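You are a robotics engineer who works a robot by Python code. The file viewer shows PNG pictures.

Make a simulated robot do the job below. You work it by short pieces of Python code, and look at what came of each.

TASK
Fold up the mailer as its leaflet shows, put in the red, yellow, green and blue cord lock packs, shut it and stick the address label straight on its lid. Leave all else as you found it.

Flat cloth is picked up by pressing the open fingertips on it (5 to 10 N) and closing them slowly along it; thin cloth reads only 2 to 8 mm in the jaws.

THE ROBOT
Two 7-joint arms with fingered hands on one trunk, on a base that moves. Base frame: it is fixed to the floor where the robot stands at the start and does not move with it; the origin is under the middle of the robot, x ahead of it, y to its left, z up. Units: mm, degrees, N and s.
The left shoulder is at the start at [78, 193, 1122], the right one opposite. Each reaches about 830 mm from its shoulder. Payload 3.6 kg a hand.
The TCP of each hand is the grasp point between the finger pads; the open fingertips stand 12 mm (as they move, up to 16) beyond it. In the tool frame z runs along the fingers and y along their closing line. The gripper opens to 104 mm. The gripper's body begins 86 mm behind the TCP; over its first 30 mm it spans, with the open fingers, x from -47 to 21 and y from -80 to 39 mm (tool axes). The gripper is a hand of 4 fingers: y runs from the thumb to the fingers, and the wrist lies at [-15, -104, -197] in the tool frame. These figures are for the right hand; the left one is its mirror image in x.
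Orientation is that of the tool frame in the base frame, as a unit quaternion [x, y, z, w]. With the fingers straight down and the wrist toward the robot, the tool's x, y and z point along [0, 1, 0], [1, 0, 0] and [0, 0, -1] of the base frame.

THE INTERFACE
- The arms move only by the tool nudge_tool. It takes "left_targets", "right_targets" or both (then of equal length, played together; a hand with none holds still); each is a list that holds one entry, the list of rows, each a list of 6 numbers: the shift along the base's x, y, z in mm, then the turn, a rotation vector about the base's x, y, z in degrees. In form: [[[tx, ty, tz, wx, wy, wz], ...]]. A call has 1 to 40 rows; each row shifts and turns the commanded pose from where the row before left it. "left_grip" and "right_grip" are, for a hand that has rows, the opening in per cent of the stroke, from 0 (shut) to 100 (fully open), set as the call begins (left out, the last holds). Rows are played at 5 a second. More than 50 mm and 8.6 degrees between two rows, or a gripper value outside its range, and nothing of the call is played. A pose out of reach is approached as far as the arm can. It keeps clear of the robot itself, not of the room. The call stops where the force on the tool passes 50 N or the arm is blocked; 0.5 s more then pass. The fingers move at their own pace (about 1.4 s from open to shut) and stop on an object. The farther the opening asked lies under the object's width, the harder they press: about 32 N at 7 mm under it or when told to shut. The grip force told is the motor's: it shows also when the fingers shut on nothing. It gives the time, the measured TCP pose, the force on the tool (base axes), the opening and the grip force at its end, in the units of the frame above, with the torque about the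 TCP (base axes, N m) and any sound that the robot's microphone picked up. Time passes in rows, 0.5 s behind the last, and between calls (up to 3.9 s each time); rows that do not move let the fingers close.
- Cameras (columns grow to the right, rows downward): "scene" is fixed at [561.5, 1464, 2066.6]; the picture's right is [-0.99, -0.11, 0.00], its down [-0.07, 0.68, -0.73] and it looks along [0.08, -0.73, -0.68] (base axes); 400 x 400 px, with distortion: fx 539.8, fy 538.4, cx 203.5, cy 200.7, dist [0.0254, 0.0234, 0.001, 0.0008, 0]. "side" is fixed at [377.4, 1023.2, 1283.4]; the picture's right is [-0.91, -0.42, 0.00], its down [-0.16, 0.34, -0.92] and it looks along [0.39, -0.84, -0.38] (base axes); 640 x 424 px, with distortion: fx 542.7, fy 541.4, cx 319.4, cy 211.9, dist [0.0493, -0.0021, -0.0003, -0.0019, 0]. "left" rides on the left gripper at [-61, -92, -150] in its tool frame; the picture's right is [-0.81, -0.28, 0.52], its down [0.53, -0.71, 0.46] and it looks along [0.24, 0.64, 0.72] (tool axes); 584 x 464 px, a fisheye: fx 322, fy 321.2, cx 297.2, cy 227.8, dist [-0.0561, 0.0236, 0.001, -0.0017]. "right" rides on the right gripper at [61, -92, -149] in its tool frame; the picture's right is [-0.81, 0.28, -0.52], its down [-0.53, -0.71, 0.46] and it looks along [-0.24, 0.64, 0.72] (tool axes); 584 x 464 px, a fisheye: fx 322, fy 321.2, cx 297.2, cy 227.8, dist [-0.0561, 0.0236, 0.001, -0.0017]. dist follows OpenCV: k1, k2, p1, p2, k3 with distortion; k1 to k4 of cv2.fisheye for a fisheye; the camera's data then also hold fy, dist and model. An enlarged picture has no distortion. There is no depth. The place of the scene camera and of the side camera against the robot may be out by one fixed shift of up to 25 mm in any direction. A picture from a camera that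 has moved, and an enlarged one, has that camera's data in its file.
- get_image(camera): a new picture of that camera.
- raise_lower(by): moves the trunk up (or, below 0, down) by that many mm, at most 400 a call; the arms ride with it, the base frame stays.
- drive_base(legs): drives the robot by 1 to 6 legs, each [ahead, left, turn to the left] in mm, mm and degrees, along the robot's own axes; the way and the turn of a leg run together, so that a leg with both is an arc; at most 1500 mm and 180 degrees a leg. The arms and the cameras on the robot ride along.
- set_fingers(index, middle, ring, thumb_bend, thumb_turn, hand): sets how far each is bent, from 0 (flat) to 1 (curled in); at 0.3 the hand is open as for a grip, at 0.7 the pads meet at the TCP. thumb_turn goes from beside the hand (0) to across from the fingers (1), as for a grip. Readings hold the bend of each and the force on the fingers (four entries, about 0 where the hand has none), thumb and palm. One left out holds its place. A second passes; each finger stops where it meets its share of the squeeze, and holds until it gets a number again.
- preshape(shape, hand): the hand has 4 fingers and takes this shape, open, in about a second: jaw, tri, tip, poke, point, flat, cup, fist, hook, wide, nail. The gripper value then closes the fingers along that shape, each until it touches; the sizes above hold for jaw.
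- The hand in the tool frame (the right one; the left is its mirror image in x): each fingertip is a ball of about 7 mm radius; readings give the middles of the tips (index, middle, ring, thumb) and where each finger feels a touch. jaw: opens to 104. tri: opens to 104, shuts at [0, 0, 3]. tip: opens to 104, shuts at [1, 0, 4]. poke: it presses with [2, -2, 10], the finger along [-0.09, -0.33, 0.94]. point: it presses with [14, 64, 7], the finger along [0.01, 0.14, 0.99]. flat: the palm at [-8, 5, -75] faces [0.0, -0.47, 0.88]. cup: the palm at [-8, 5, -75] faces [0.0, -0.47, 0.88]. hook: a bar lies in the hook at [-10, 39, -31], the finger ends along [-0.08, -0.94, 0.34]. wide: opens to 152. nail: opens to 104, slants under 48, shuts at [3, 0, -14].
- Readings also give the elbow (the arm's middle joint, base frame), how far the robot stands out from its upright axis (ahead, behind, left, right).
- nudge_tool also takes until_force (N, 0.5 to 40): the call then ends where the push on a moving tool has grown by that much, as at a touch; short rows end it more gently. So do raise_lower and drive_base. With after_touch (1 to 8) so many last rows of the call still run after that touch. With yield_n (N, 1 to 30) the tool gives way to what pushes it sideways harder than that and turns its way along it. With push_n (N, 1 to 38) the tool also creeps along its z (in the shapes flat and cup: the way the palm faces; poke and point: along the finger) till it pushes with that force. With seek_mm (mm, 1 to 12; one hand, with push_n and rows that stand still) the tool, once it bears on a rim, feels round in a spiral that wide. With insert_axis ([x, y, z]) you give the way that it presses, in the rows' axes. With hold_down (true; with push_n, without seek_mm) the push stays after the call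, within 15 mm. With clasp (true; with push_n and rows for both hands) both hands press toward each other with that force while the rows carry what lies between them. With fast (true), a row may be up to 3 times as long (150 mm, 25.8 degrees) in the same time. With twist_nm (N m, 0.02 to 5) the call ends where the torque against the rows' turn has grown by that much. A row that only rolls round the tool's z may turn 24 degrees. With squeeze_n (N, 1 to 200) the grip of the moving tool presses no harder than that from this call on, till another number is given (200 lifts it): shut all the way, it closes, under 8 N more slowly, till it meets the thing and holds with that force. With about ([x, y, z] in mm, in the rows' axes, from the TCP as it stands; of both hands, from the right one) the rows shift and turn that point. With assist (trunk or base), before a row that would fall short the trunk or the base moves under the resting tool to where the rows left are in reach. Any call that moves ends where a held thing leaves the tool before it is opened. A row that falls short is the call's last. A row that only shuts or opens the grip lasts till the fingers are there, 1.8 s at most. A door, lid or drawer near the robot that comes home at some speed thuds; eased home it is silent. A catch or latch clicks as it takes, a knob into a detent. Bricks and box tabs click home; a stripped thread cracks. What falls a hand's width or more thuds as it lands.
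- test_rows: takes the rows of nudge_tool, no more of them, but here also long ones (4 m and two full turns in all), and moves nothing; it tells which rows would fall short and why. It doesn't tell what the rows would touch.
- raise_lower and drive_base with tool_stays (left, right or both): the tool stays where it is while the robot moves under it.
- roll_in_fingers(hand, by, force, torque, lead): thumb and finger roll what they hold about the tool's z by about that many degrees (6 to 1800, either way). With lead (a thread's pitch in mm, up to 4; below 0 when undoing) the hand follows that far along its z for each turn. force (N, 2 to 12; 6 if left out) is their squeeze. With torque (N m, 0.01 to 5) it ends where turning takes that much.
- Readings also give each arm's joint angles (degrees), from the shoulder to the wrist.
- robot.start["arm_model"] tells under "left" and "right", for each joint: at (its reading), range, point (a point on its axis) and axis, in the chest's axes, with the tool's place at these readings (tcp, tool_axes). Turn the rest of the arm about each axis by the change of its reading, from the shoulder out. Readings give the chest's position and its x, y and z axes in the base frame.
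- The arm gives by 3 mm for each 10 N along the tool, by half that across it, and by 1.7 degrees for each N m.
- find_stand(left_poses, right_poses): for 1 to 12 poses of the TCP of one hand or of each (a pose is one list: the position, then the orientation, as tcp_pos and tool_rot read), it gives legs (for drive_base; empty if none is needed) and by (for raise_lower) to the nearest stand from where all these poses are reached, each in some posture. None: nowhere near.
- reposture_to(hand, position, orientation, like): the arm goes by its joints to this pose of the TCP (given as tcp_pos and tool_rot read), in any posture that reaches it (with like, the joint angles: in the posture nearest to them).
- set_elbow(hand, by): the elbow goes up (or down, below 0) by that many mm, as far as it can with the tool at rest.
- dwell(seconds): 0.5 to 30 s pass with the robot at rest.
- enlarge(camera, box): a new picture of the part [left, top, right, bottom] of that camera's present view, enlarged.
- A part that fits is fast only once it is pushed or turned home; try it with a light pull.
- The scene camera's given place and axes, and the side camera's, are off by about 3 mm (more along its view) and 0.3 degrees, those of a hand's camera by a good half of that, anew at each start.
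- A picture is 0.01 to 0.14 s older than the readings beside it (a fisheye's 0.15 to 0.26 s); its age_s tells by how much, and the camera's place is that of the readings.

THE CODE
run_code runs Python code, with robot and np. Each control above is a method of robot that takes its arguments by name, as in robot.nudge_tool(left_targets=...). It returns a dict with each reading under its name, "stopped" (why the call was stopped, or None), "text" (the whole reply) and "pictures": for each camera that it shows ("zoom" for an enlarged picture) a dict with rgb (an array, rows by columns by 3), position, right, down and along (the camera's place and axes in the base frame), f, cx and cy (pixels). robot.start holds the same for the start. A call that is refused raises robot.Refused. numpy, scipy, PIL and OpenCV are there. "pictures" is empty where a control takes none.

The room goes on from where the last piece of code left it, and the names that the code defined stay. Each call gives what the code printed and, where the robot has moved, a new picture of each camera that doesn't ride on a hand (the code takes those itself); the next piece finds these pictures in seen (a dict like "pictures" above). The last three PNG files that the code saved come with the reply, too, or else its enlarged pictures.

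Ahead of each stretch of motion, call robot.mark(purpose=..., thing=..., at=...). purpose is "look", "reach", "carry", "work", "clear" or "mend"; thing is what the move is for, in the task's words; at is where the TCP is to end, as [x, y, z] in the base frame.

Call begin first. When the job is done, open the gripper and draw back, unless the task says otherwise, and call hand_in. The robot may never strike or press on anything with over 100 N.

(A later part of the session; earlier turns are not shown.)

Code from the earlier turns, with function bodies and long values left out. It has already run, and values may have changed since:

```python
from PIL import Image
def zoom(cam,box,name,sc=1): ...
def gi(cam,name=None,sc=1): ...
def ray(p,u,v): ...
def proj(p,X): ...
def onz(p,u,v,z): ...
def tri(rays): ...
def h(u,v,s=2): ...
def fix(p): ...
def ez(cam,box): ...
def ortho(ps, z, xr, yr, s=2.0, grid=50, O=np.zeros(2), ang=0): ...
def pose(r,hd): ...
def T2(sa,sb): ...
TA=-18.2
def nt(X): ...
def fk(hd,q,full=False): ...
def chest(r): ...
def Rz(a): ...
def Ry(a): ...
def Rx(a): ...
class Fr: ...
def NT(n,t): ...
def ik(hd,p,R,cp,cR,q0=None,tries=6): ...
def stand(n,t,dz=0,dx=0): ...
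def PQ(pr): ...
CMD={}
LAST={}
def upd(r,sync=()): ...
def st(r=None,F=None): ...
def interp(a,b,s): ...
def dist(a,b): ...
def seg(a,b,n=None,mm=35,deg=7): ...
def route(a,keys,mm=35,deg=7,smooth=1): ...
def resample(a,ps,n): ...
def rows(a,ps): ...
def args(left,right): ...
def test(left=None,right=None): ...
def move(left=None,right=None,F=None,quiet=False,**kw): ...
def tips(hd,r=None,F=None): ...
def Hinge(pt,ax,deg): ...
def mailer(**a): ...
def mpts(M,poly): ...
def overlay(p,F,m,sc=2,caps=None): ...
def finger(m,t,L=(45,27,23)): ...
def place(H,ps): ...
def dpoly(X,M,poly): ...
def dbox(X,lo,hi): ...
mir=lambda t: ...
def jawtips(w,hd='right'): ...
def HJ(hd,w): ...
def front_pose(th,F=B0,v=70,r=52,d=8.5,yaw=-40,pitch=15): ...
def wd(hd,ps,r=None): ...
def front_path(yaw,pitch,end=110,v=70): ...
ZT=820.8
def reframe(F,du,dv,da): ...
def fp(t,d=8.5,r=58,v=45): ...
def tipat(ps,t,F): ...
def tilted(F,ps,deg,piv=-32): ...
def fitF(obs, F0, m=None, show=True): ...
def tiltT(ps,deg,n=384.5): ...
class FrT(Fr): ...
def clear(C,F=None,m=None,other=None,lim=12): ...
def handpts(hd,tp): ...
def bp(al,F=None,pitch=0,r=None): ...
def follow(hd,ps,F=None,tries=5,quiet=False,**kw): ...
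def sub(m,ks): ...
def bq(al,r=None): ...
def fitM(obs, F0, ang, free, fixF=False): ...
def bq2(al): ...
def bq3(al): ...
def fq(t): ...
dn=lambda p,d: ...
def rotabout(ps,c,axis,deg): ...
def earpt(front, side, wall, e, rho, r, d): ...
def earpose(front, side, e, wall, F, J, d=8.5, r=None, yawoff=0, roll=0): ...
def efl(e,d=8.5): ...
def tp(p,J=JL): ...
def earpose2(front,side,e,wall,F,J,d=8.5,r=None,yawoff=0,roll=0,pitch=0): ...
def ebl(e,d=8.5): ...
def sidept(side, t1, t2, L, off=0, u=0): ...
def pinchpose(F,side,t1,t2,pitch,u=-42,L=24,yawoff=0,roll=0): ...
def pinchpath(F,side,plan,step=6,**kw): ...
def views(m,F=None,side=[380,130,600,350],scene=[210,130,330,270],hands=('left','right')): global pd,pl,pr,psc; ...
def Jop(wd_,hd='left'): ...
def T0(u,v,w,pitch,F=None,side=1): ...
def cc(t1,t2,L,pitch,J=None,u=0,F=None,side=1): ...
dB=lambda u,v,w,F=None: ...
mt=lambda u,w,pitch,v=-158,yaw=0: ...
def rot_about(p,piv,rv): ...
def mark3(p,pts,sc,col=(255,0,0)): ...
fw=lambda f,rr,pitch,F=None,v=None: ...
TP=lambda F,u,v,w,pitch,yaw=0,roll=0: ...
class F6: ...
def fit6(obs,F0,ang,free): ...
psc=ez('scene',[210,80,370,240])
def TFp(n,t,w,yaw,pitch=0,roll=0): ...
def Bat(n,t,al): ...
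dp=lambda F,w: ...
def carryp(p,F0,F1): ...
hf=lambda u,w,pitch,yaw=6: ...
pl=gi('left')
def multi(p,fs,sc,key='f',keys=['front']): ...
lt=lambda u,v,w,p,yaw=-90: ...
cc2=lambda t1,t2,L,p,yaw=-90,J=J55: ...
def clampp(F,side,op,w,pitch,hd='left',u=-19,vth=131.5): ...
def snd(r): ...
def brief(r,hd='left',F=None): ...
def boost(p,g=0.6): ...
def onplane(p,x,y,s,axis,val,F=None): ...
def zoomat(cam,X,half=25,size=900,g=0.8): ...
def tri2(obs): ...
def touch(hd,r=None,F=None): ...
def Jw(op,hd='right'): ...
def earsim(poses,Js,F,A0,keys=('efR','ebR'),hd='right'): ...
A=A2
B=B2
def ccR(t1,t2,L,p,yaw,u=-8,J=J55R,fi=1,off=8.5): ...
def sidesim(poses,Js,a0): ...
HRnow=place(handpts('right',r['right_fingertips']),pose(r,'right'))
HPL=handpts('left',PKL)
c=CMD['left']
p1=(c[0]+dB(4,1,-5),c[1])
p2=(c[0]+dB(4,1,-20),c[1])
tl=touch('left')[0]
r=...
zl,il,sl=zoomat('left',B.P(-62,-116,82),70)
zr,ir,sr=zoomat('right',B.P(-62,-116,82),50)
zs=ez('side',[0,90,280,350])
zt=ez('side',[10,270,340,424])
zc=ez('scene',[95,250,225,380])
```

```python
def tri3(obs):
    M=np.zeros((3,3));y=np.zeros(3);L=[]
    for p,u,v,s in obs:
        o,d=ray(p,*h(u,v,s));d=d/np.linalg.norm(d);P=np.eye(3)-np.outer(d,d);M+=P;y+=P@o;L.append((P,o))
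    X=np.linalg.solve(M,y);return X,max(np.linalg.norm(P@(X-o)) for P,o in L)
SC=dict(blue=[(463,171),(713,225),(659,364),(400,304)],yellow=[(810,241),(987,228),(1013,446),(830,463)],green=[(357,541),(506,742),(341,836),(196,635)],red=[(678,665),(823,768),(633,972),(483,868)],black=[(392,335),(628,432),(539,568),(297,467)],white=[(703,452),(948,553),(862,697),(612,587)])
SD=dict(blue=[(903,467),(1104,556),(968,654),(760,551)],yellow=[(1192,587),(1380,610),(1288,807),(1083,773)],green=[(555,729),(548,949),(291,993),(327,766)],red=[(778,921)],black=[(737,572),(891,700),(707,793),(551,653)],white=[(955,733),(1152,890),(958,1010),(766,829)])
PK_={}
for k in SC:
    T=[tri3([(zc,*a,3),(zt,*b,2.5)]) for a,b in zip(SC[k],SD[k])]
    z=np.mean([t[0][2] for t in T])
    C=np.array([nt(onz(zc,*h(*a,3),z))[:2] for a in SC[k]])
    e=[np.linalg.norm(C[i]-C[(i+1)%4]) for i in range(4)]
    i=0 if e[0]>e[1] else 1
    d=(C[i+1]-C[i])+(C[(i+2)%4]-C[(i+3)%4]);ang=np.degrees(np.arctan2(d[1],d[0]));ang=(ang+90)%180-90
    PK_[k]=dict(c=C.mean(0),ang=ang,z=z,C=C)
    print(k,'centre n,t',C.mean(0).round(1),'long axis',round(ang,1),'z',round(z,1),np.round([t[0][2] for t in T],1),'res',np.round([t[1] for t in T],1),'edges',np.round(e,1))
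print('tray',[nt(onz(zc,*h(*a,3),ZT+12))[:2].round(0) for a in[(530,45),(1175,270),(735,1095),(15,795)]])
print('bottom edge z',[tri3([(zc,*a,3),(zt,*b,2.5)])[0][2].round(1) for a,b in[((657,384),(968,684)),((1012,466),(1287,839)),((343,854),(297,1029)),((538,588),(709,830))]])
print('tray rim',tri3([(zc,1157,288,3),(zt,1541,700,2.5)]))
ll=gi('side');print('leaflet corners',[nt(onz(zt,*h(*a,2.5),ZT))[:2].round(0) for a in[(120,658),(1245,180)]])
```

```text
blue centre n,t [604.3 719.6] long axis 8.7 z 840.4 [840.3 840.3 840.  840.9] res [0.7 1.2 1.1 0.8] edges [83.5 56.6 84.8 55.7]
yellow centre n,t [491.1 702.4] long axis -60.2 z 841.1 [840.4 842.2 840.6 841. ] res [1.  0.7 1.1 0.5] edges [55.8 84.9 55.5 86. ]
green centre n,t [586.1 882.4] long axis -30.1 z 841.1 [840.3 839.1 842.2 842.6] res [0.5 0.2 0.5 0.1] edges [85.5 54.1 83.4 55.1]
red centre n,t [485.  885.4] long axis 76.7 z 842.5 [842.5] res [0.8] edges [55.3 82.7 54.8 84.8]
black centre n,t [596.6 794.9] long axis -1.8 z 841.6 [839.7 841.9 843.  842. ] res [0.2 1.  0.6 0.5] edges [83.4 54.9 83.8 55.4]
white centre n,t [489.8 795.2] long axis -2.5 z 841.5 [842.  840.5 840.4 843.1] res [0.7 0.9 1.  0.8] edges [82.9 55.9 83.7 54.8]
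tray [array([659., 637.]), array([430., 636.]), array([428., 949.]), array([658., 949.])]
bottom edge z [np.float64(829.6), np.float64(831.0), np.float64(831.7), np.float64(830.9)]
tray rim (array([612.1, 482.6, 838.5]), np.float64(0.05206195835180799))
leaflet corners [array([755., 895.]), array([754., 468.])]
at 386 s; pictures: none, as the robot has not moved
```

```python
DRV=260
c=CMD['left'];m_=pose(LAST['r'],'left')
def Tpose(n,t,z,yaw,pitch=0,roll=0,tip=None):
    F=Fr(NT(0,0),TA,0.);return F.pose([n,t,z],yaw,pitch,roll,**({} if tip is None else {'tip':tip}))
endL=Tpose(478,885-DRV,960,-13,0)
keys=[(m_[0]+dB(-10,10,35),c[1]),Tpose(440,120,985,-8,20),Tpose(450,420,1000,-12,5),endL]
ps=[(c[0]+dB(0,0,14),c[1])]+route((m_[0],c[1]),keys,mm=45,deg=7)
A.update(sR=90,iR=180,efR=90,ebR=90,b=86,f=86)
mm_=mailer(**A)
print([clear(place(HPL,p),B,mm_,HRnow,lim=15) for p in ps])
pR=B.pose([-17.5,-118,34],90,4,0)
print(len(ps),robot.test_rows(**args(ps,[pR]*len(ps))[0])['text'][:100])
```

```text
[['front:indexD 15', 'efR:indexD -0', 'sR:indexD 1', 'iR:indexD -5', 'OTHER:middleP 3'], ['OTHER:indexD 24'], ['OTHER:indexD 35'], [], [], [], [], [], [], [], [], [], [], [], [], [], [], []]
18 every row is in reach
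left fingertips at the last pose, as now bent (base frame): [[651.0, 443.0, 95
at 386 s; pictures: scene, side
```

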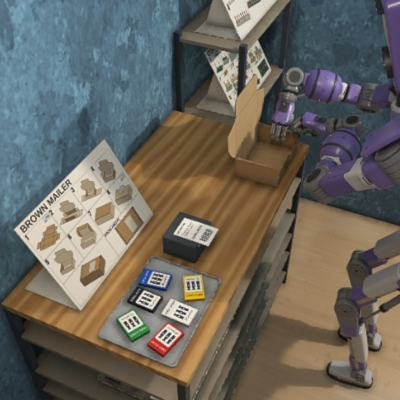

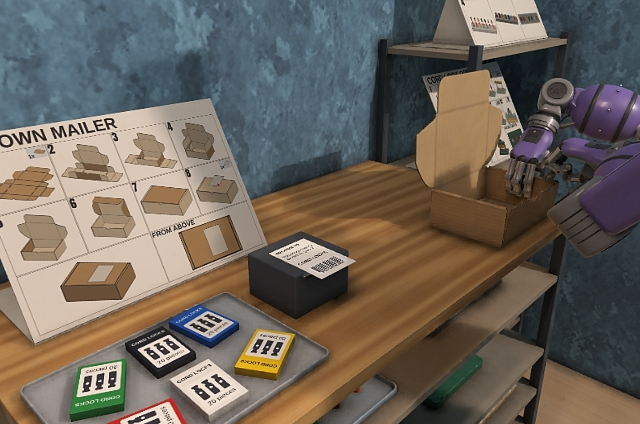

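```python
robot.mark(purpose='reach',thing='red cord lock pack',at=list(map(float,endL[0])))
r=move(left=ps,right=[pR]*len(ps),right_grip=0,squeeze_n=20,F=B,quiet=True);brief(r,'right')
if r['stopped'] is None:
    r=robot.preshape(shape='jaw',hand='left');LAST['r']=r
st(F=B)
views(mm_,B,scene=[200,70,350,220],side=[380,50,620,290])
```

```text
None w 7.9 F [ 0.3 -0.3 -0.4] ff [10.9, 5.1, 0.6, 0.1, 16.5, 0.0] [[-25.0, -108.0, 31.0], [-7.0, -107.0, 31.0], [9.0, -107.0, 34.0], [-18.0, -126.0, 31.0]] []
stopped: None | t 391.4 | sound None
left pos [ -3.4 565.1 133.3] err [-0.8 -0.2 -2.9] rot err [-0.3  0.2 -0.1] F [ 0.  -0.8 -0.3] w 96.6 jaw
    q [39.1, 91.0, -21.1, 97.7, 94.8, -45.3, -7.6] ff [0.0, 0.0, 0.0, 0.1, 0.0, 0.1]
right pos [ -18.1 -117.5   33.6] err [-0.4  0.6 -0.4] rot err [ 0.  -0.1 -0.1] F [-0.3 -0.2 -0.3] w 7.9 wide
    q [58.0, 41.5, -22.9, 85.5, 87.7, -91.4, -72.3] ff [10.9, 5.0, 0.5, 0.0, 16.5, 0.1]
at 392 s; pictures: scene, side, a.png, b.png, c.png
```

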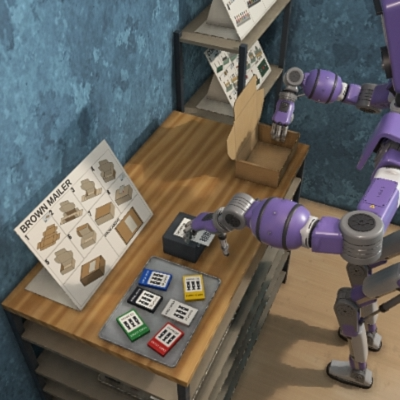

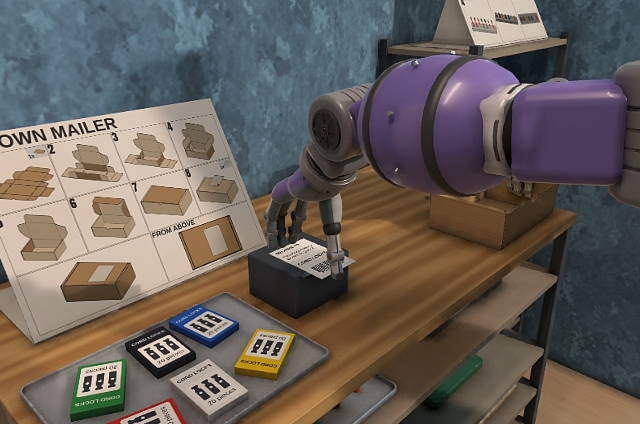

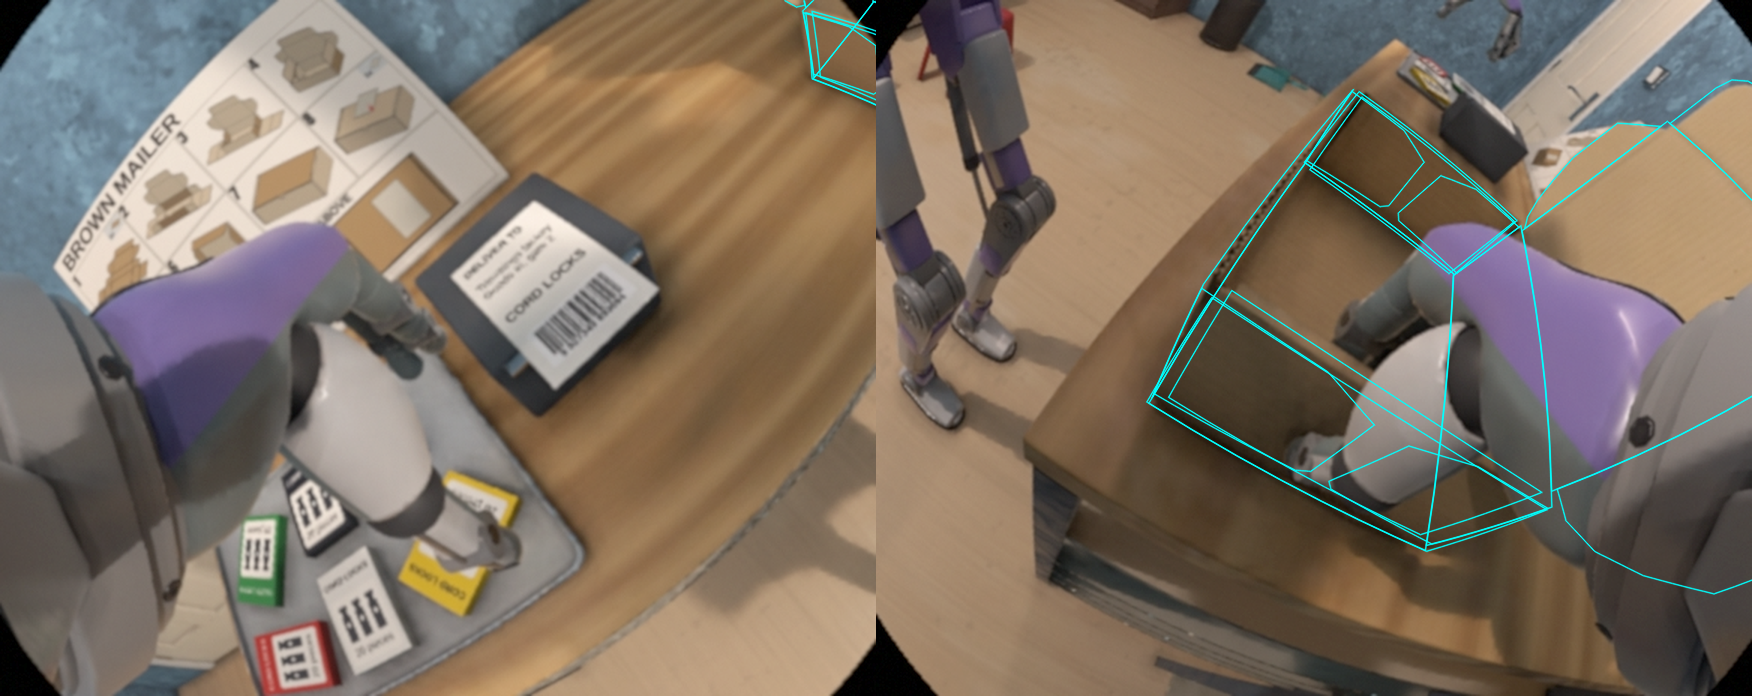

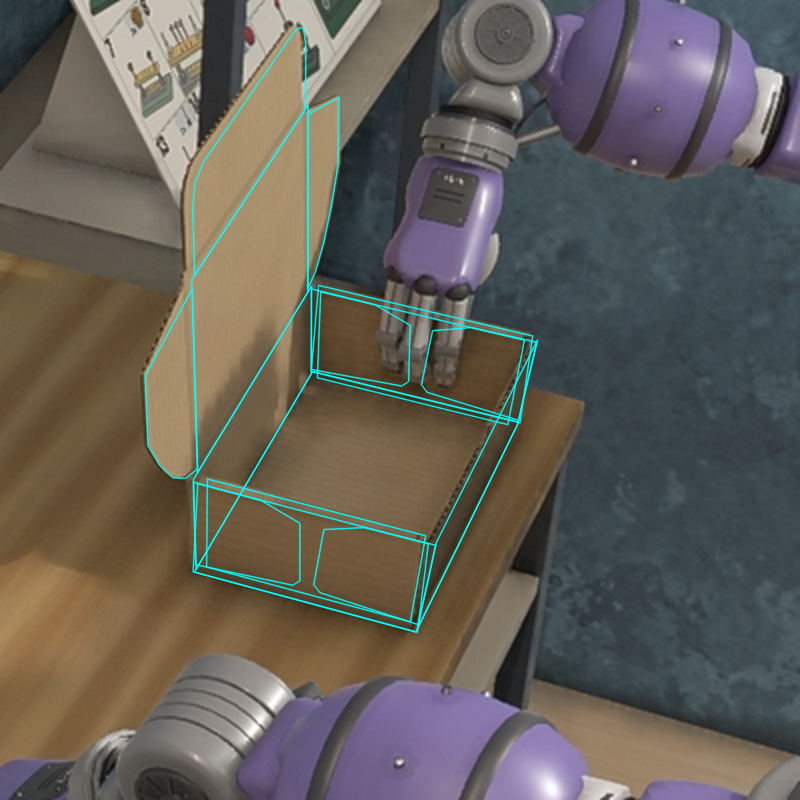

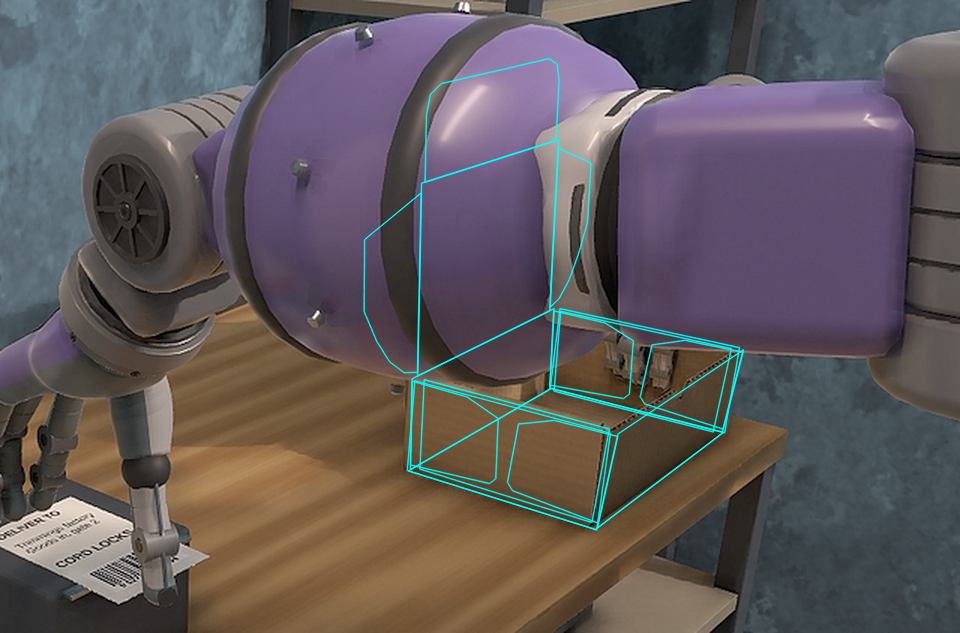

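```python
plab=pl;zlab=ez('left',[270,100,450,280]);zlab_s=ez('side',[240,215,370,325]);zlab_c=ez('scene',[155,205,225,275])
robot.mark(purpose='carry',thing='mailer',at=list(map(float,CMD['right'][0]+np.r_[NT(0,DRV)[:2],0])))
r=robot.drive_base(legs=[[0,DRV,0]]);LAST['r']=r
print(r['stopped'],r['robot x, y, heading'],snd(r))
old=CMD['right']
for hd in('left','right'):CMD[hd]=pose(r,hd)
print(nt(CMD['right'][0])-nt(old[0]),nt(CMD['left'][0]))
B1=Fr(B.o[:2]+(CMD['right'][0]-old[0])[:2],B.a+r['robot x, y, heading'][2]+18.5,B.o[2]);brief(r,'right',B1)
views(mm_,B1,scene=[170,100,320,250],side=[290,70,530,310])
```

```text
None [131.5, 403.0, -18.3] []
[ -0.4 258.4   0.4] [477.5 883.4 958.8]
None w 7.8 F [-0.  -0.6 -0.4] ff [9.9, 4.5, 1.7, 0.1, 16.4, 0.0] [[-25.0, -108.0, 32.0], [-7.0, -108.0, 32.0], [9.0, -108.0, 35.0], [-19.0, -128.0, 32.0]] []
at 394 s; pictures: scene, side, a.png, b.png, c.png
```

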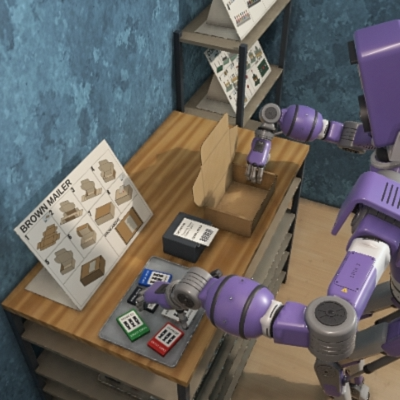

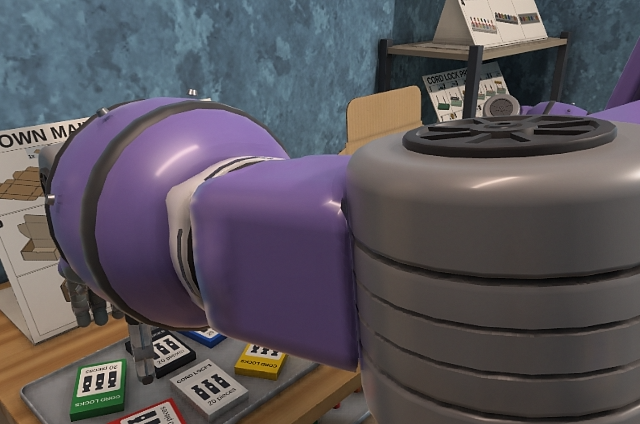

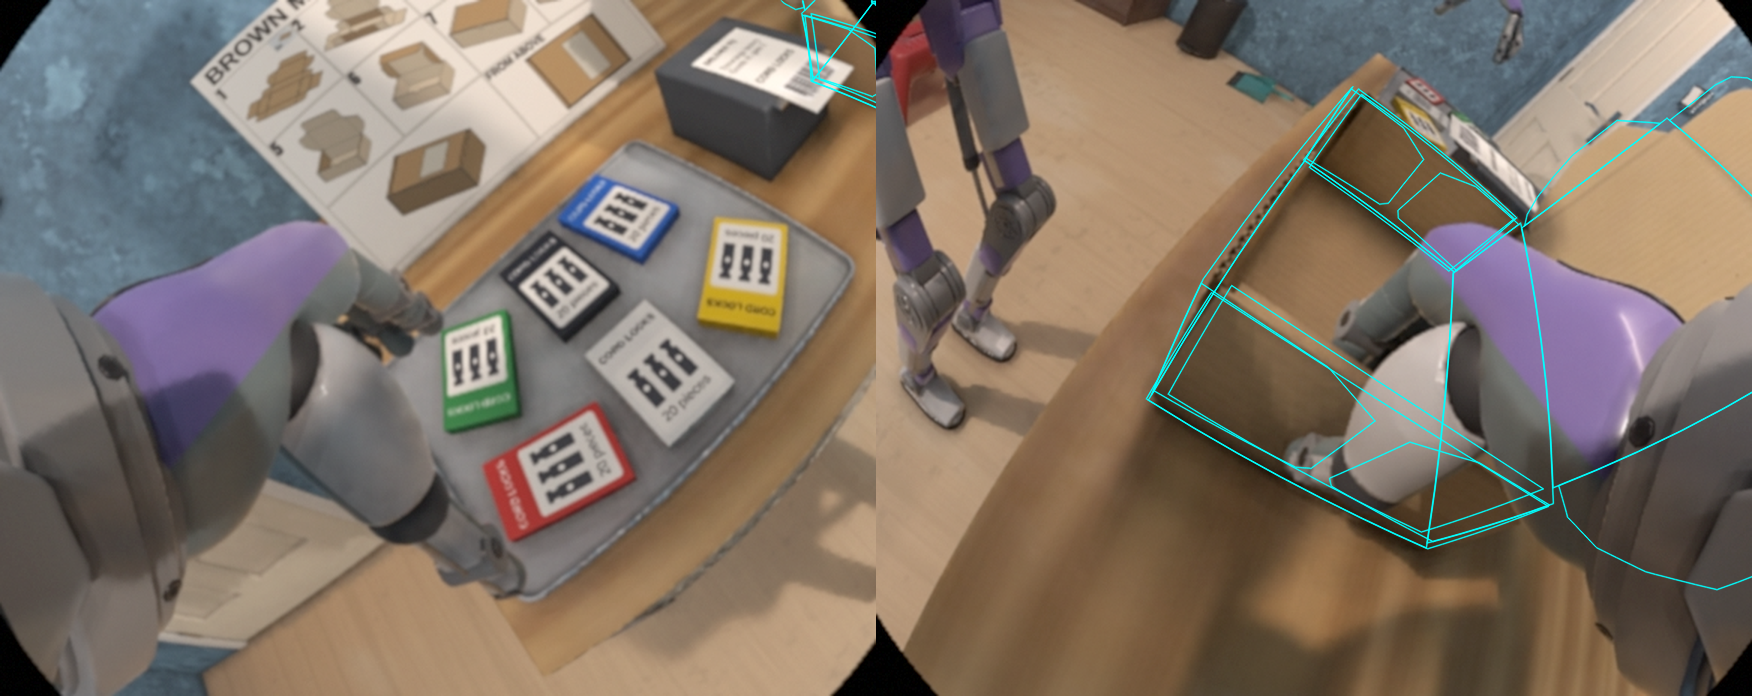

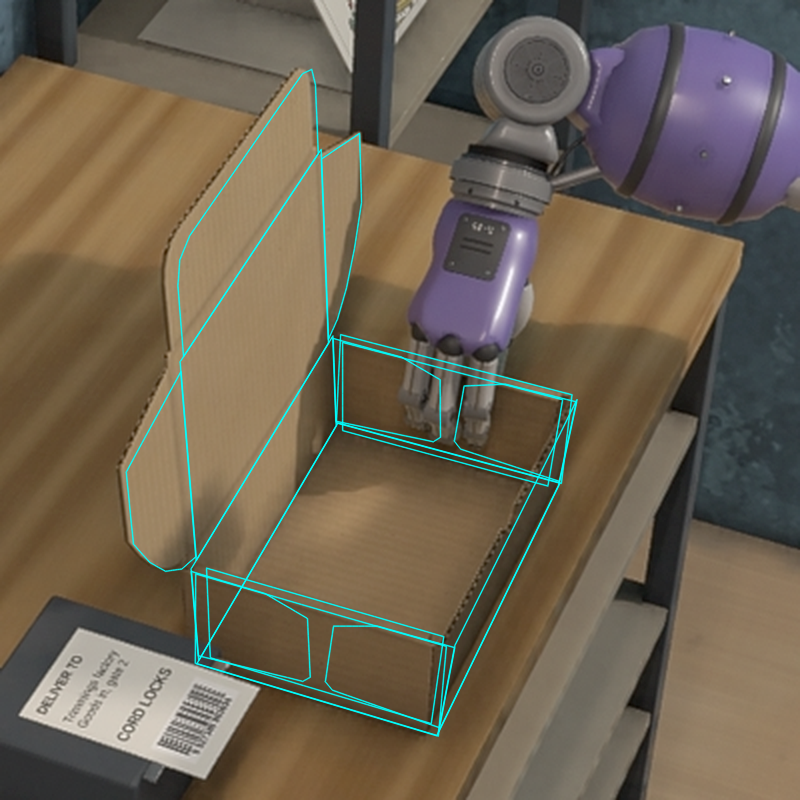

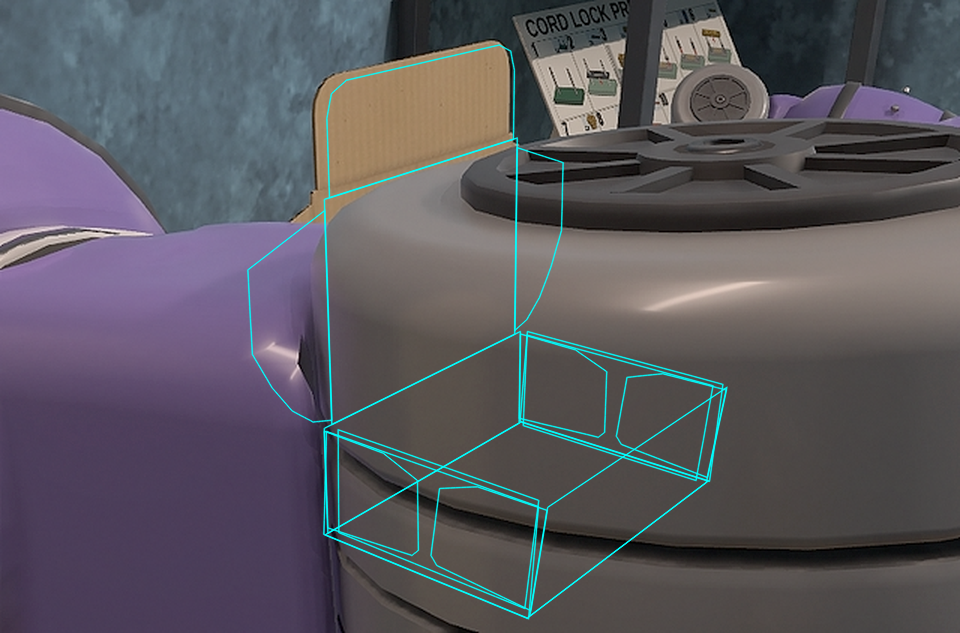

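```python
ztr=ez('left',[280,100,560,380]);im=Image.fromarray(ztr['rgb']).resize((1460,1460),Image.LANCZOS);print(ztr['rgb'].shape)
from PIL import ImageDraw
d=ImageDraw.Draw(im)
for k,v in PK_.items():
    X=np.array([np.r_[NT(*c)[:2],v['z']] for c in v['C']]);P=(proj(ztr,X)+0.5)*2.5
    for p in P:d.ellipse([p[0]-3,p[1]-3,p[0]+3,p[1]+3],outline=(255,0,255))
im.save('a.png')
boost(psc,0.8).resize((1200,1200),Image.LANCZOS).save('b.png')
```

```text
(584, 584, 3)
at 394 s; pictures: a.png, b.png
```

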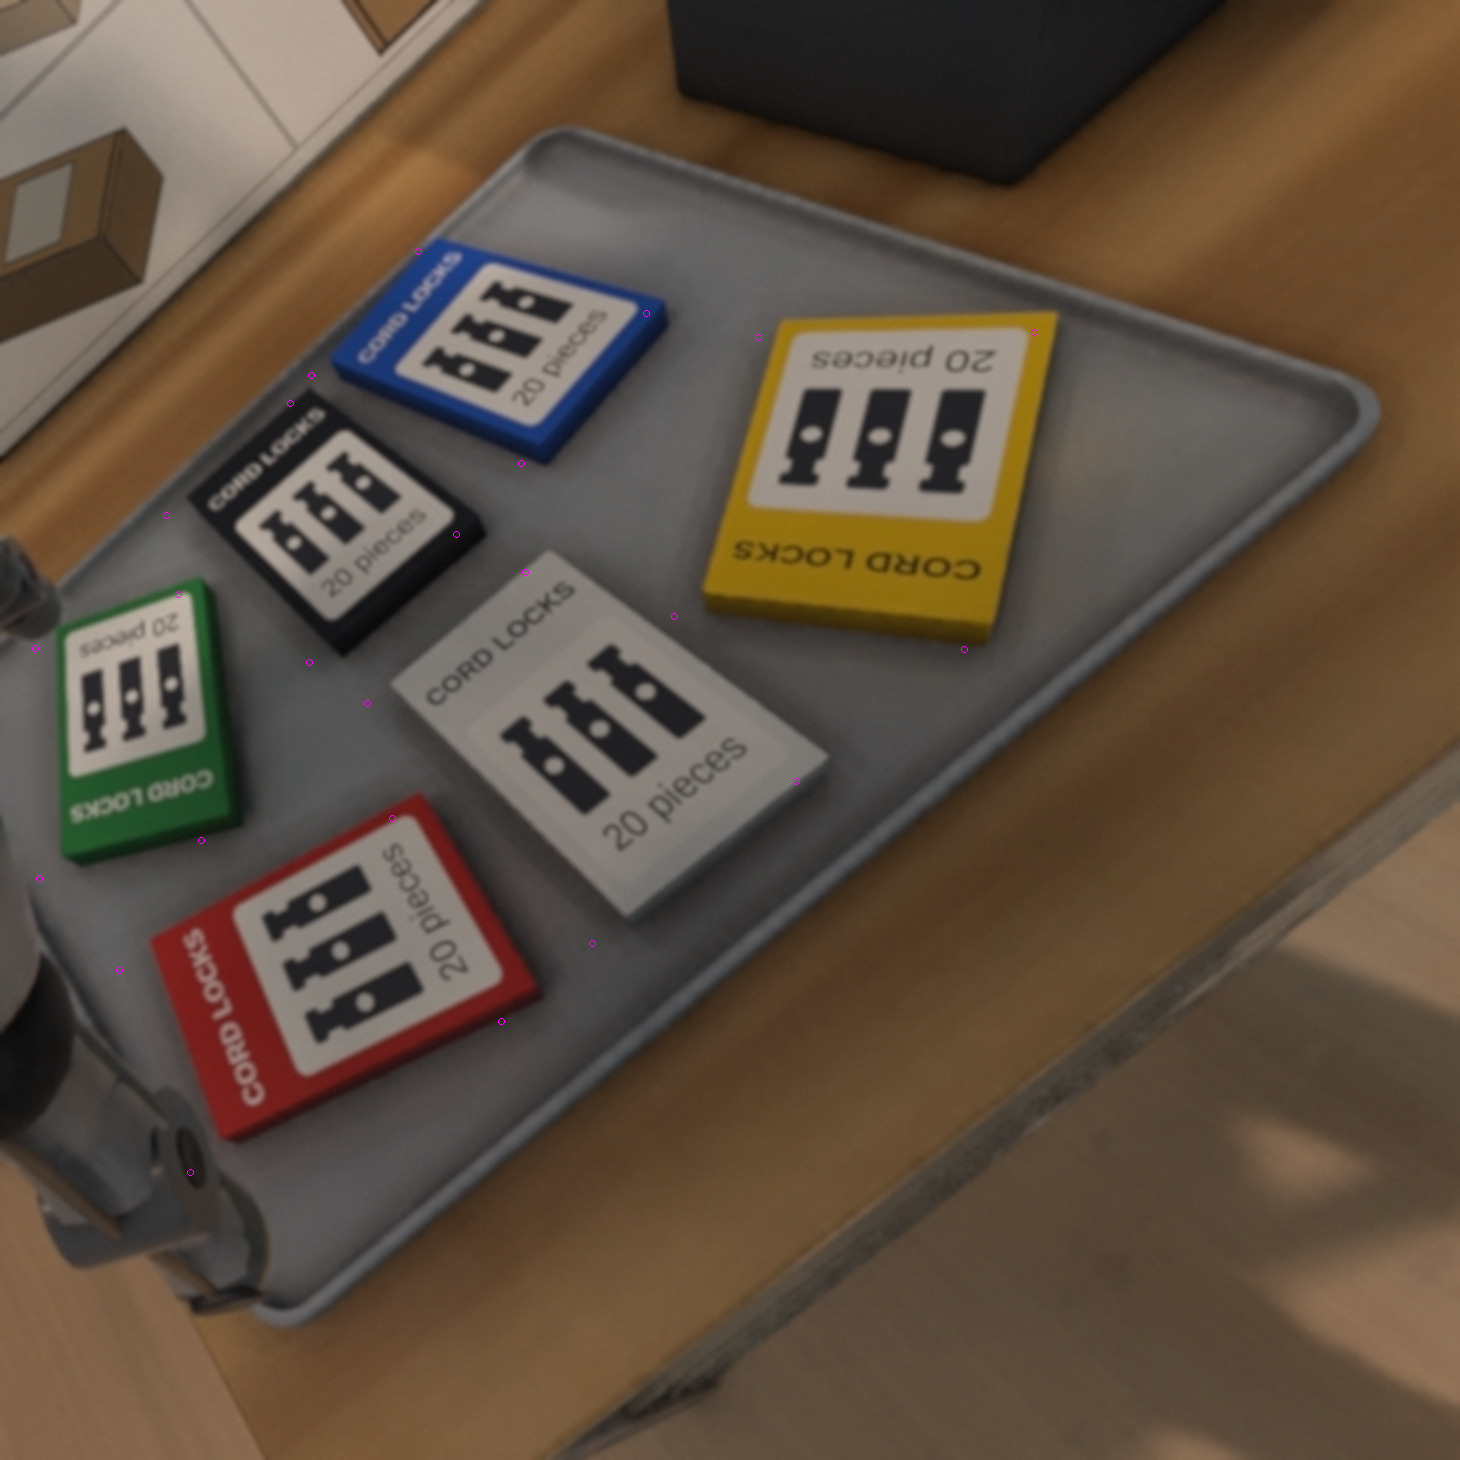

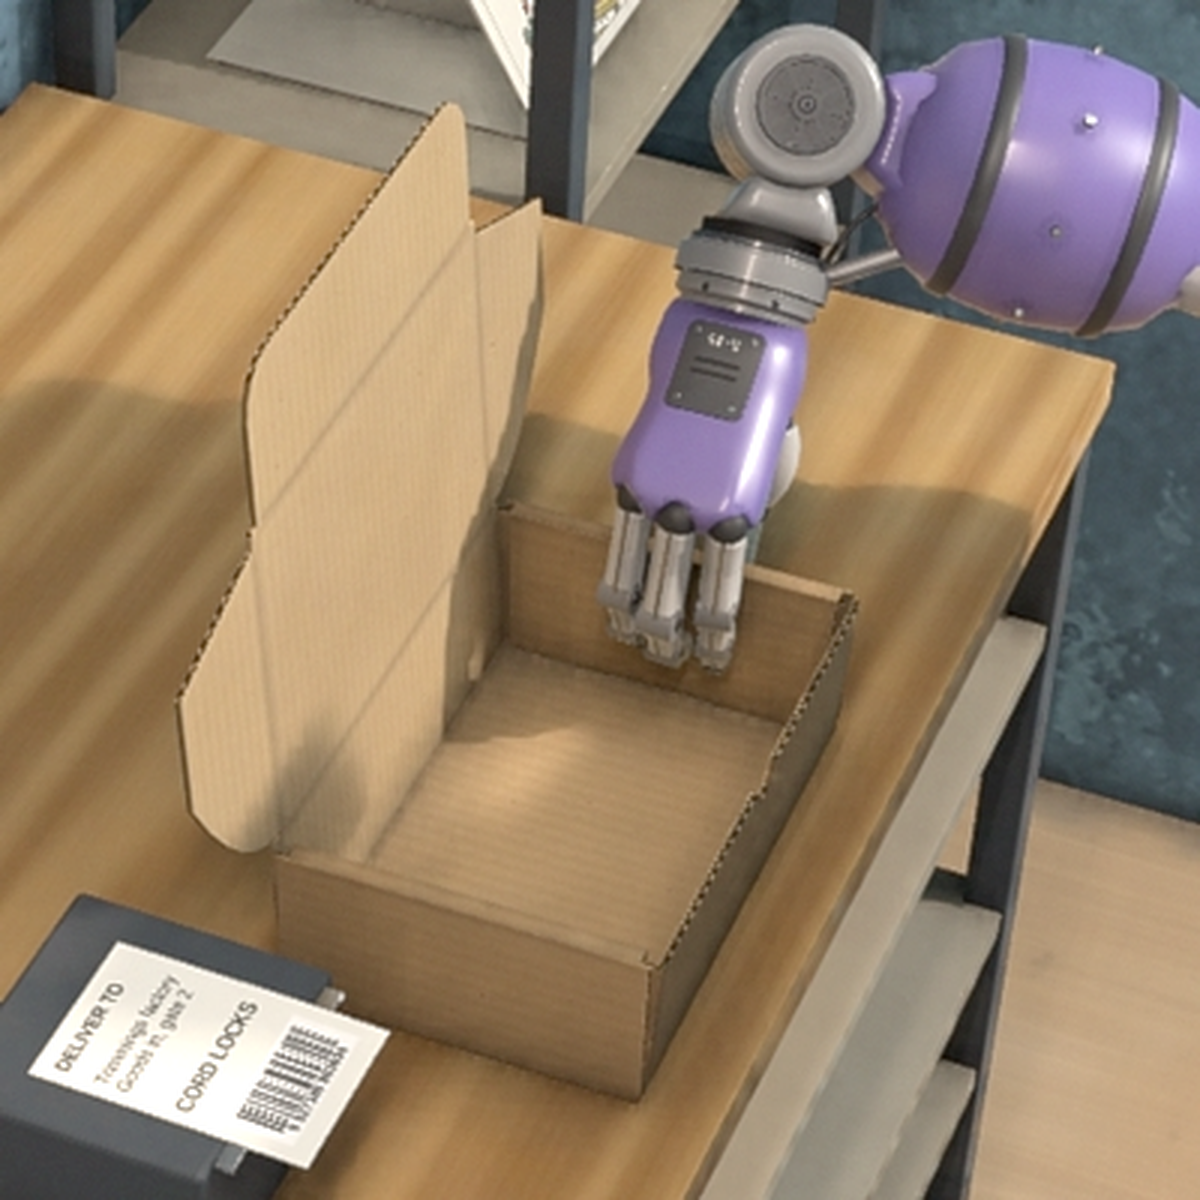

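```python
HC=dict(blue=[(437,239),(666,301),(544,444),(332,358)],yellow=[(781,321),(1058,312),(991,625),(704,592)],green=[(200,578),(229,815),(64,852),(56,627)],red=[(420,794),(537,989),(225,1138),(150,941)],black=[(311,389),(479,517),(334,640),(189,496)],white=[(550,550),(829,759),(628,917),(391,682)])
for z in(836,841):
  for k in HC:
    C=np.array([nt(onz(ztr,*h(*a,2.5),z))[:2] for a in HC[k]]);e=[np.linalg.norm(C[i]-C[(i+1)%4]) for i in range(4)]
    print(z,k,C.mean(0).round(1),(C.mean(0)-PK_[k]['c']).round(1),np.round(e,1))
# two hand views
for nm,a,b in[('red',(420,794),(326,621)),('white',(829,759),(412,644)),('white',(628,917),(354,674)),('yellow',(991,625),(466,614)),('yellow',(1058,312),(519,494)),('green',(229,815),(281,601))]:
    X,res=tri3([(ztr,*a,2.5),(plab,*b,1.5)]);print(nm,nt(X).round(1),round(res,1))
print('printer corner',nt(onz(ztr,*h(1012,184,2.5),ZT)),nt(onz(zc,*h(927,124,3),ZT)),nt(onz(zt,*h(1384,541,2.5),ZT)),nt(onz(plab,*h(540,416,1.5),ZT)))
print(r['robot x, y, heading'])
```

```text
836 blue [606.9 710.2] [ 2.5 -9.4] [84.5 54.9 85.5 54.5]
836 yellow [493.  692.1] [  1.9 -10.3] [56.1 85.7 55.4 85. ]
836 green [590.1 872.8] [ 4.  -9.7] [85.  55.2 84.5 55.6]
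836 red [488.  875.2] [  3.  -10.3] [55.9 83.9 55.7 84.8]
836 black [600.2 784.8] [  3.7 -10.1] [84.4 54.1 84.8 54.7]
836 white [491.8 785.2] [  1.9 -10. ] [85.5 55.4 86.  55.7]
841 blue [602.6 712.6] [-1.7 -7. ] [83.  53.9 84.  53.5]
841 yellow [490.8 694.9] [-0.3 -7.5] [55.1 84.1 54.4 83.5]
841 green [586.1 872.3] [  0.  -10.2] [83.5 54.2 82.9 54.5]
841 red [485.9 874.6] [  0.9 -10.8] [54.9 82.4 54.7 83.3]
841 black [596.1 785.9] [-0.5 -9. ] [82.9 53.1 83.2 53.7]
841 white [489.6 786.3] [-0.2 -8.9] [83.9 54.4 84.4 54.7]
red [505.8 827.5 831.4] 1.3
white [449.1 759.8 838.4] 1.7
white [450.5 815.  840.2] 1.7
yellow [448.2 715.5 836.6] 0.7
yellow [490.  643.3 839.6] 1.2
green [544.9 871.1 827.3] 0.9
printer corner [531.8 598.6 820.8] [530.8 604.8 820.8] [534.6 606.9 820.8] [533.7 604.2 820.8]
[131.5, 403.0, -18.3]
at 394 s; pictures: none, as the robot has not moved
```

```python
z=837
for k in HC:
    C=np.array([nt(onz(ztr,*h(*a,2.5),z))[:2] for a in HC[k]]);e=[np.linalg.norm(C[i]-C[(i+1)%4]) for i in range(4)];i=0 if e[0]>e[1] else 1
    d=(C[i+1]-C[i])+(C[(i+2)%4]-C[(i+3)%4]);ang=(np.degrees(np.arctan2(d[1],d[0]))+90)%180-90
    PK_[k]=dict(c=C.mean(0),ang=ang,z=z,C=C);print(k,C.mean(0).round(1),round(ang,1))
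top=onz(ztr,*h(991,625,2.5),z)
print('thickness',[(dz,((proj(ztr,np.array([top-[0,0,dz]]))[0]+.5)*2.5).round(0)) for dz in(10,12,14,16)])
print('rim',[nt(onz(ztr,*h(*a,2.5),832))[:2].round(0) for a in[(300,1322),(640,1022),(1370,440),(560,128),(70,590)]])
```

```text
blue [606.  710.7] 8.1
yellow [492.6 692.6] -59.9
green [589.3 872.7] -29.6
red [487.6 875.1] 76.1
black [599.4 785.1] -2.0
white [491.4 785.4] -2.3
thickness [(10, array([987., 647.])), (12, array([986., 651.])), (14, array([985., 655.])), (16, array([984., 659.]))]
rim [array([431., 931.]), array([433., 829.]), array([429., 643.]), array([655., 633.]), array([654., 864.])]
at 394 s; pictures: none, as the robot has not moved
```

```python
_fix0=fix
FIXOFF=np.r_[NT(0,-6)[:2],0.]
def fix(p):
    p=_fix0(p);p=dict(p);p['position']=np.array(p['position'],float)+FIXOFF;return p
B=B1
def packpose(k,z,yaw=None,dn=0,dx=4):
    v=PK_[k];yaw=v['ang']-90 if yaw is None else yaw
    a=np.radians(yaw);c=v['c']+dn*np.array([np.cos(a),np.sin(a)])-dx*np.array([-np.sin(a),np.cos(a)])
    return Tpose(c[0],c[1],z,yaw)
g=packpose('red',858,dn=1.5)
c=CMD['right']
Rs=[c,c,(c[0]+dB(0,0,12),c[1])]+route((c[0]+dB(0,0,12),c[1]),[(c[0]+dB(0,-2,75),c[1]),B.pose([-25,-190,135],80,4,0)],mm=35)
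Ls=resample(CMD['left'],route(CMD['left'],[packpose('red',900,dn=1.5),(g[0],g[1],14)],mm=25),len(Rs))
print(robot.test_rows(**args(Ls,Rs)[0])['text'][:30])
robot.mark(purpose='reach',thing='red cord lock pack',at=list(map(float,packpose('red',840,dn=1.5)[0])))
r=move(left=Ls,right=Rs,left_grip=68/1.04,right_grip=34/1.52,squeeze_n=12,quiet=True);brief(r,'right')
T_=Fr(NT(0,0),TA,0.);brief(r,F=T_)
zl,il,sl=zoomat('left',np.r_[NT(*PK_['red']['c'])[:2],837],130);il.save('a.png')
psc=ez('scene',[170,100,320,250]);overlay(psc,B,mm_,2).save('b.png')
```

```text
every row is in reach
left fin
None w 34.6 F [ 0.3  0.2 -0.2] ff [0.1, 0.0, 0.0, 0.0, 0.0, 0.0] [[-28.0, -161.0, 133.0], [-11.0, -165.0, 134.0], [6.0, -169.0, 137.0], [-30.0, -211.0, 132.0]] []
None w 68.5 F [-0.4  0.2  0.4] ff [0.0, 0.1, 0.1, 0.1, 0.0, 0.1] [[527.0, 855.0, 852.0], [532.0, 873.0, 852.0], [536.0, 888.0, 855.0], [448.0, 880.0, 854.0]] []
at 397 s; pictures: scene, side, a.png, b.png
```

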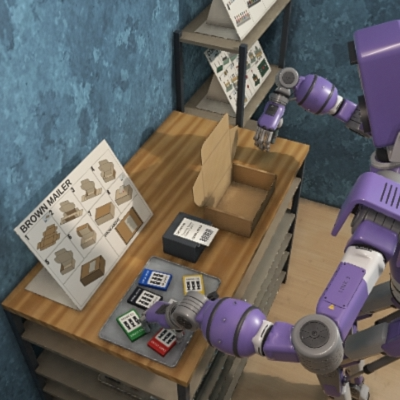

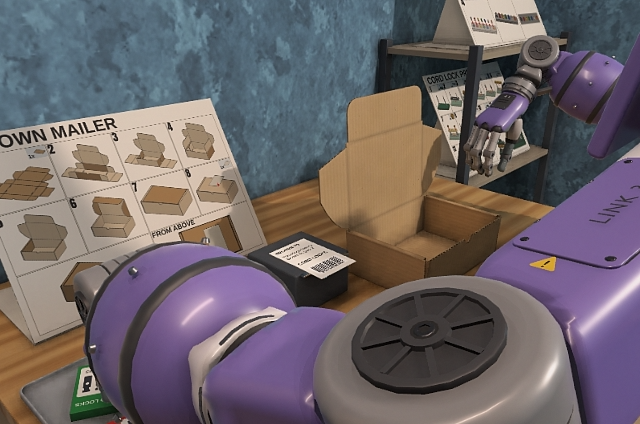

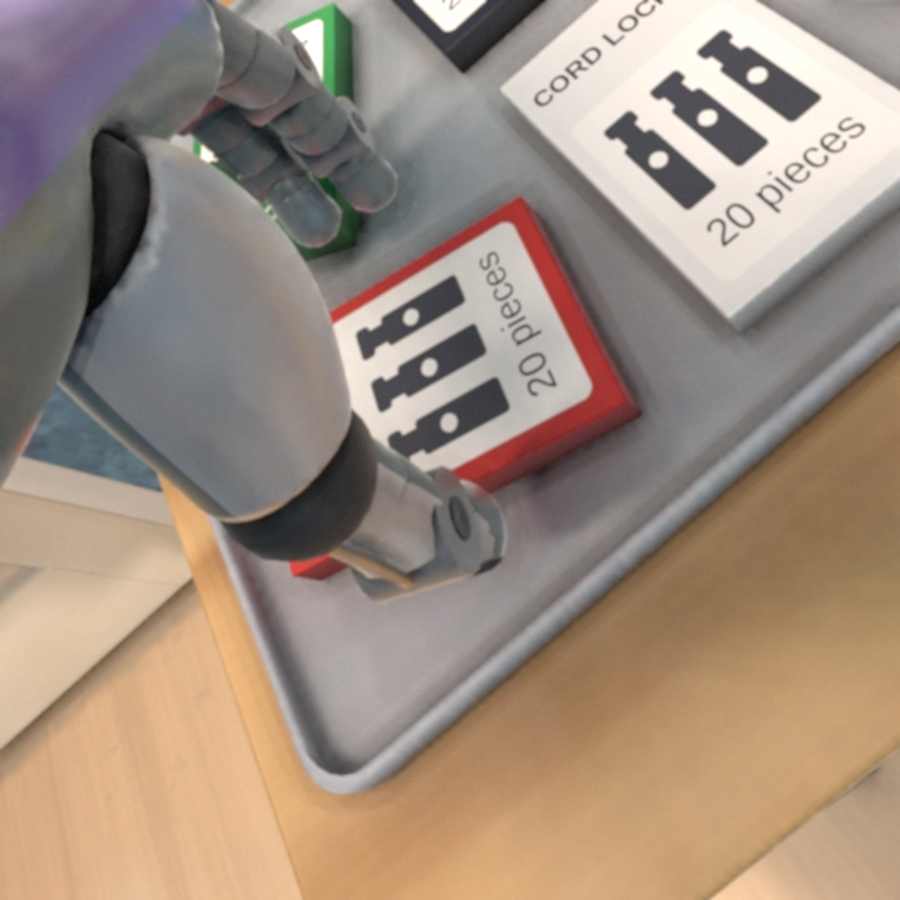

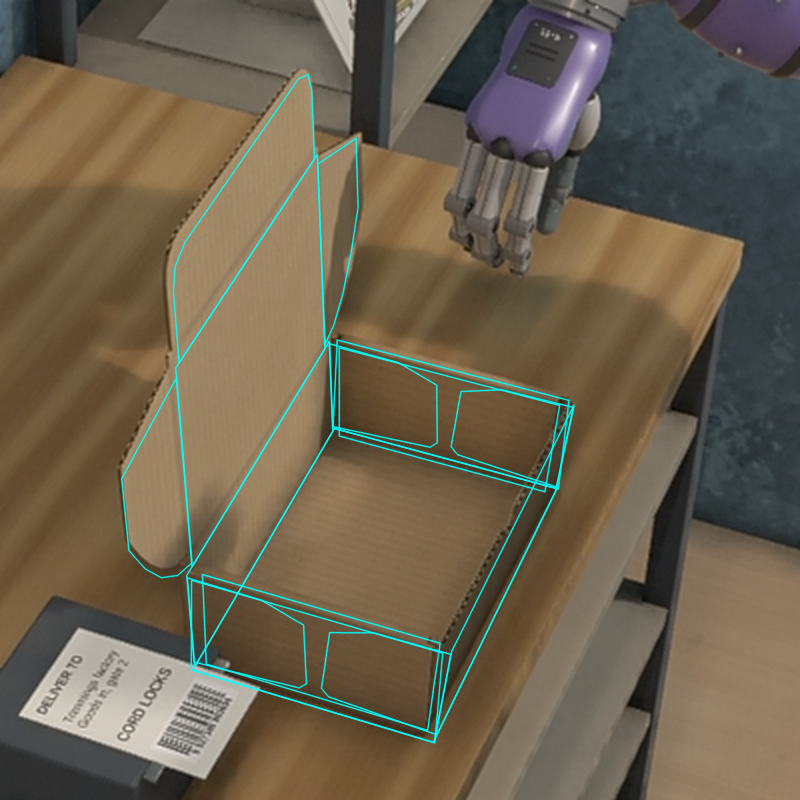

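```python
for a,b in[((420,794),(522,197)),((537,989),(632,402)),((628,917),(729,315)),((391,682),(501,88))]:
    X,res=tri3([(ztr,*a,2.5),(zl,*b,sl)]);print(nt(X).round(1),round(res,1))
g=packpose('red',834,dn=0.5)
r=move(left=seg(CMD['left'],g,6),until_force=3,quiet=True);brief(r,F=T_);print(touch('left',F=T_),nt(pose(r,'left')[0]))
```

```text
[498.3 830.1 849.4] 1.6
[442.6 841.7 863. ] 0.8
[440.6 819.6 868.1] 1.5
[530.5 814.4 844.4] 2.0
stopped in row 6 (left hand): the force on the tool changed by as much as was asked; the commanded pose now lies on the row's line, as far along as the tool got w 68.1 F [-0.8 -0.2  0.2] ff [0.0, 0.7, 0.1, 0.0, 0.1, 0.0] [[528.0, 856.0, 832.0], [532.0, 874.0, 833.0], [537.0, 888.0, 835.0], [449.0, 881.0, 833.0]] []
[None, [531.4, 870.4, 824.0], None, None] [489.3 871.8 836.1]
at 399 s; pictures: scene, side
```

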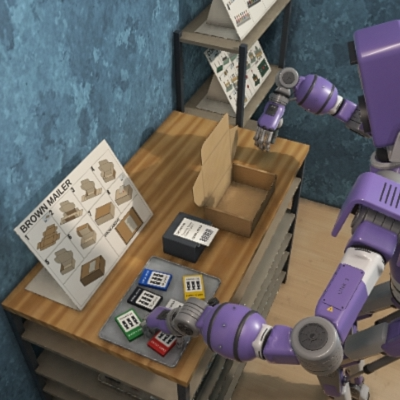

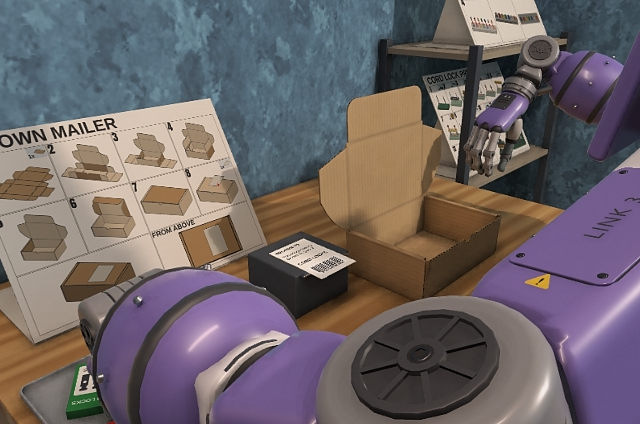

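```python
c=CMD['left'];c2=(c[0]+[0,0,0.7],c[1])
r=move(left=[c2,c2,c2],left_grip=0,squeeze_n=12,quiet=True);brief(r,F=T_);print(touch('left',F=T_))
robot.mark(purpose='carry',thing='red cord lock pack',at=list(map(float,B.P(8,-52,14))))
if 45<r['left_gripper_width']<62:
    r=move(left=[(c2[0]+[0,0,dz],c2[1]) for dz in(6,16,32,55)],quiet=True);brief(r,F=T_)
pl=gi('left');boost(pl,.8).resize((1168,928)).save('a.png')
pd=ez('side',[300,70,540,310]);overlay(pd,B,mm_,1.5).save('b.png')
```

```text
None w 49.1 F [ 0.2  0.2 -0.8] ff [6.5, 3.4, 1.8, 0.0, 11.4, 0.1] [[515.0, 858.0, 835.0], [519.0, 875.0, 834.0], [524.0, 892.0, 838.0], [454.0, 879.0, 835.0]] []
[[512.0, 859.9, 834.5], [514.6, 876.0, 833.9], [518.6, 892.0, 837.9], [458.6, 878.4, 835.2]]
None w 49.0 F [ 0.1 -0.2  0.1] ff [6.4, 3.5, 2.1, 0.0, 12.0, 0.0] [[516.0, 858.0, 887.0], [520.0, 876.0, 886.0], [525.0, 892.0, 890.0], [454.0, 881.0, 887.0]] []
at 402 s; pictures: scene, side, a.png, b.png
```

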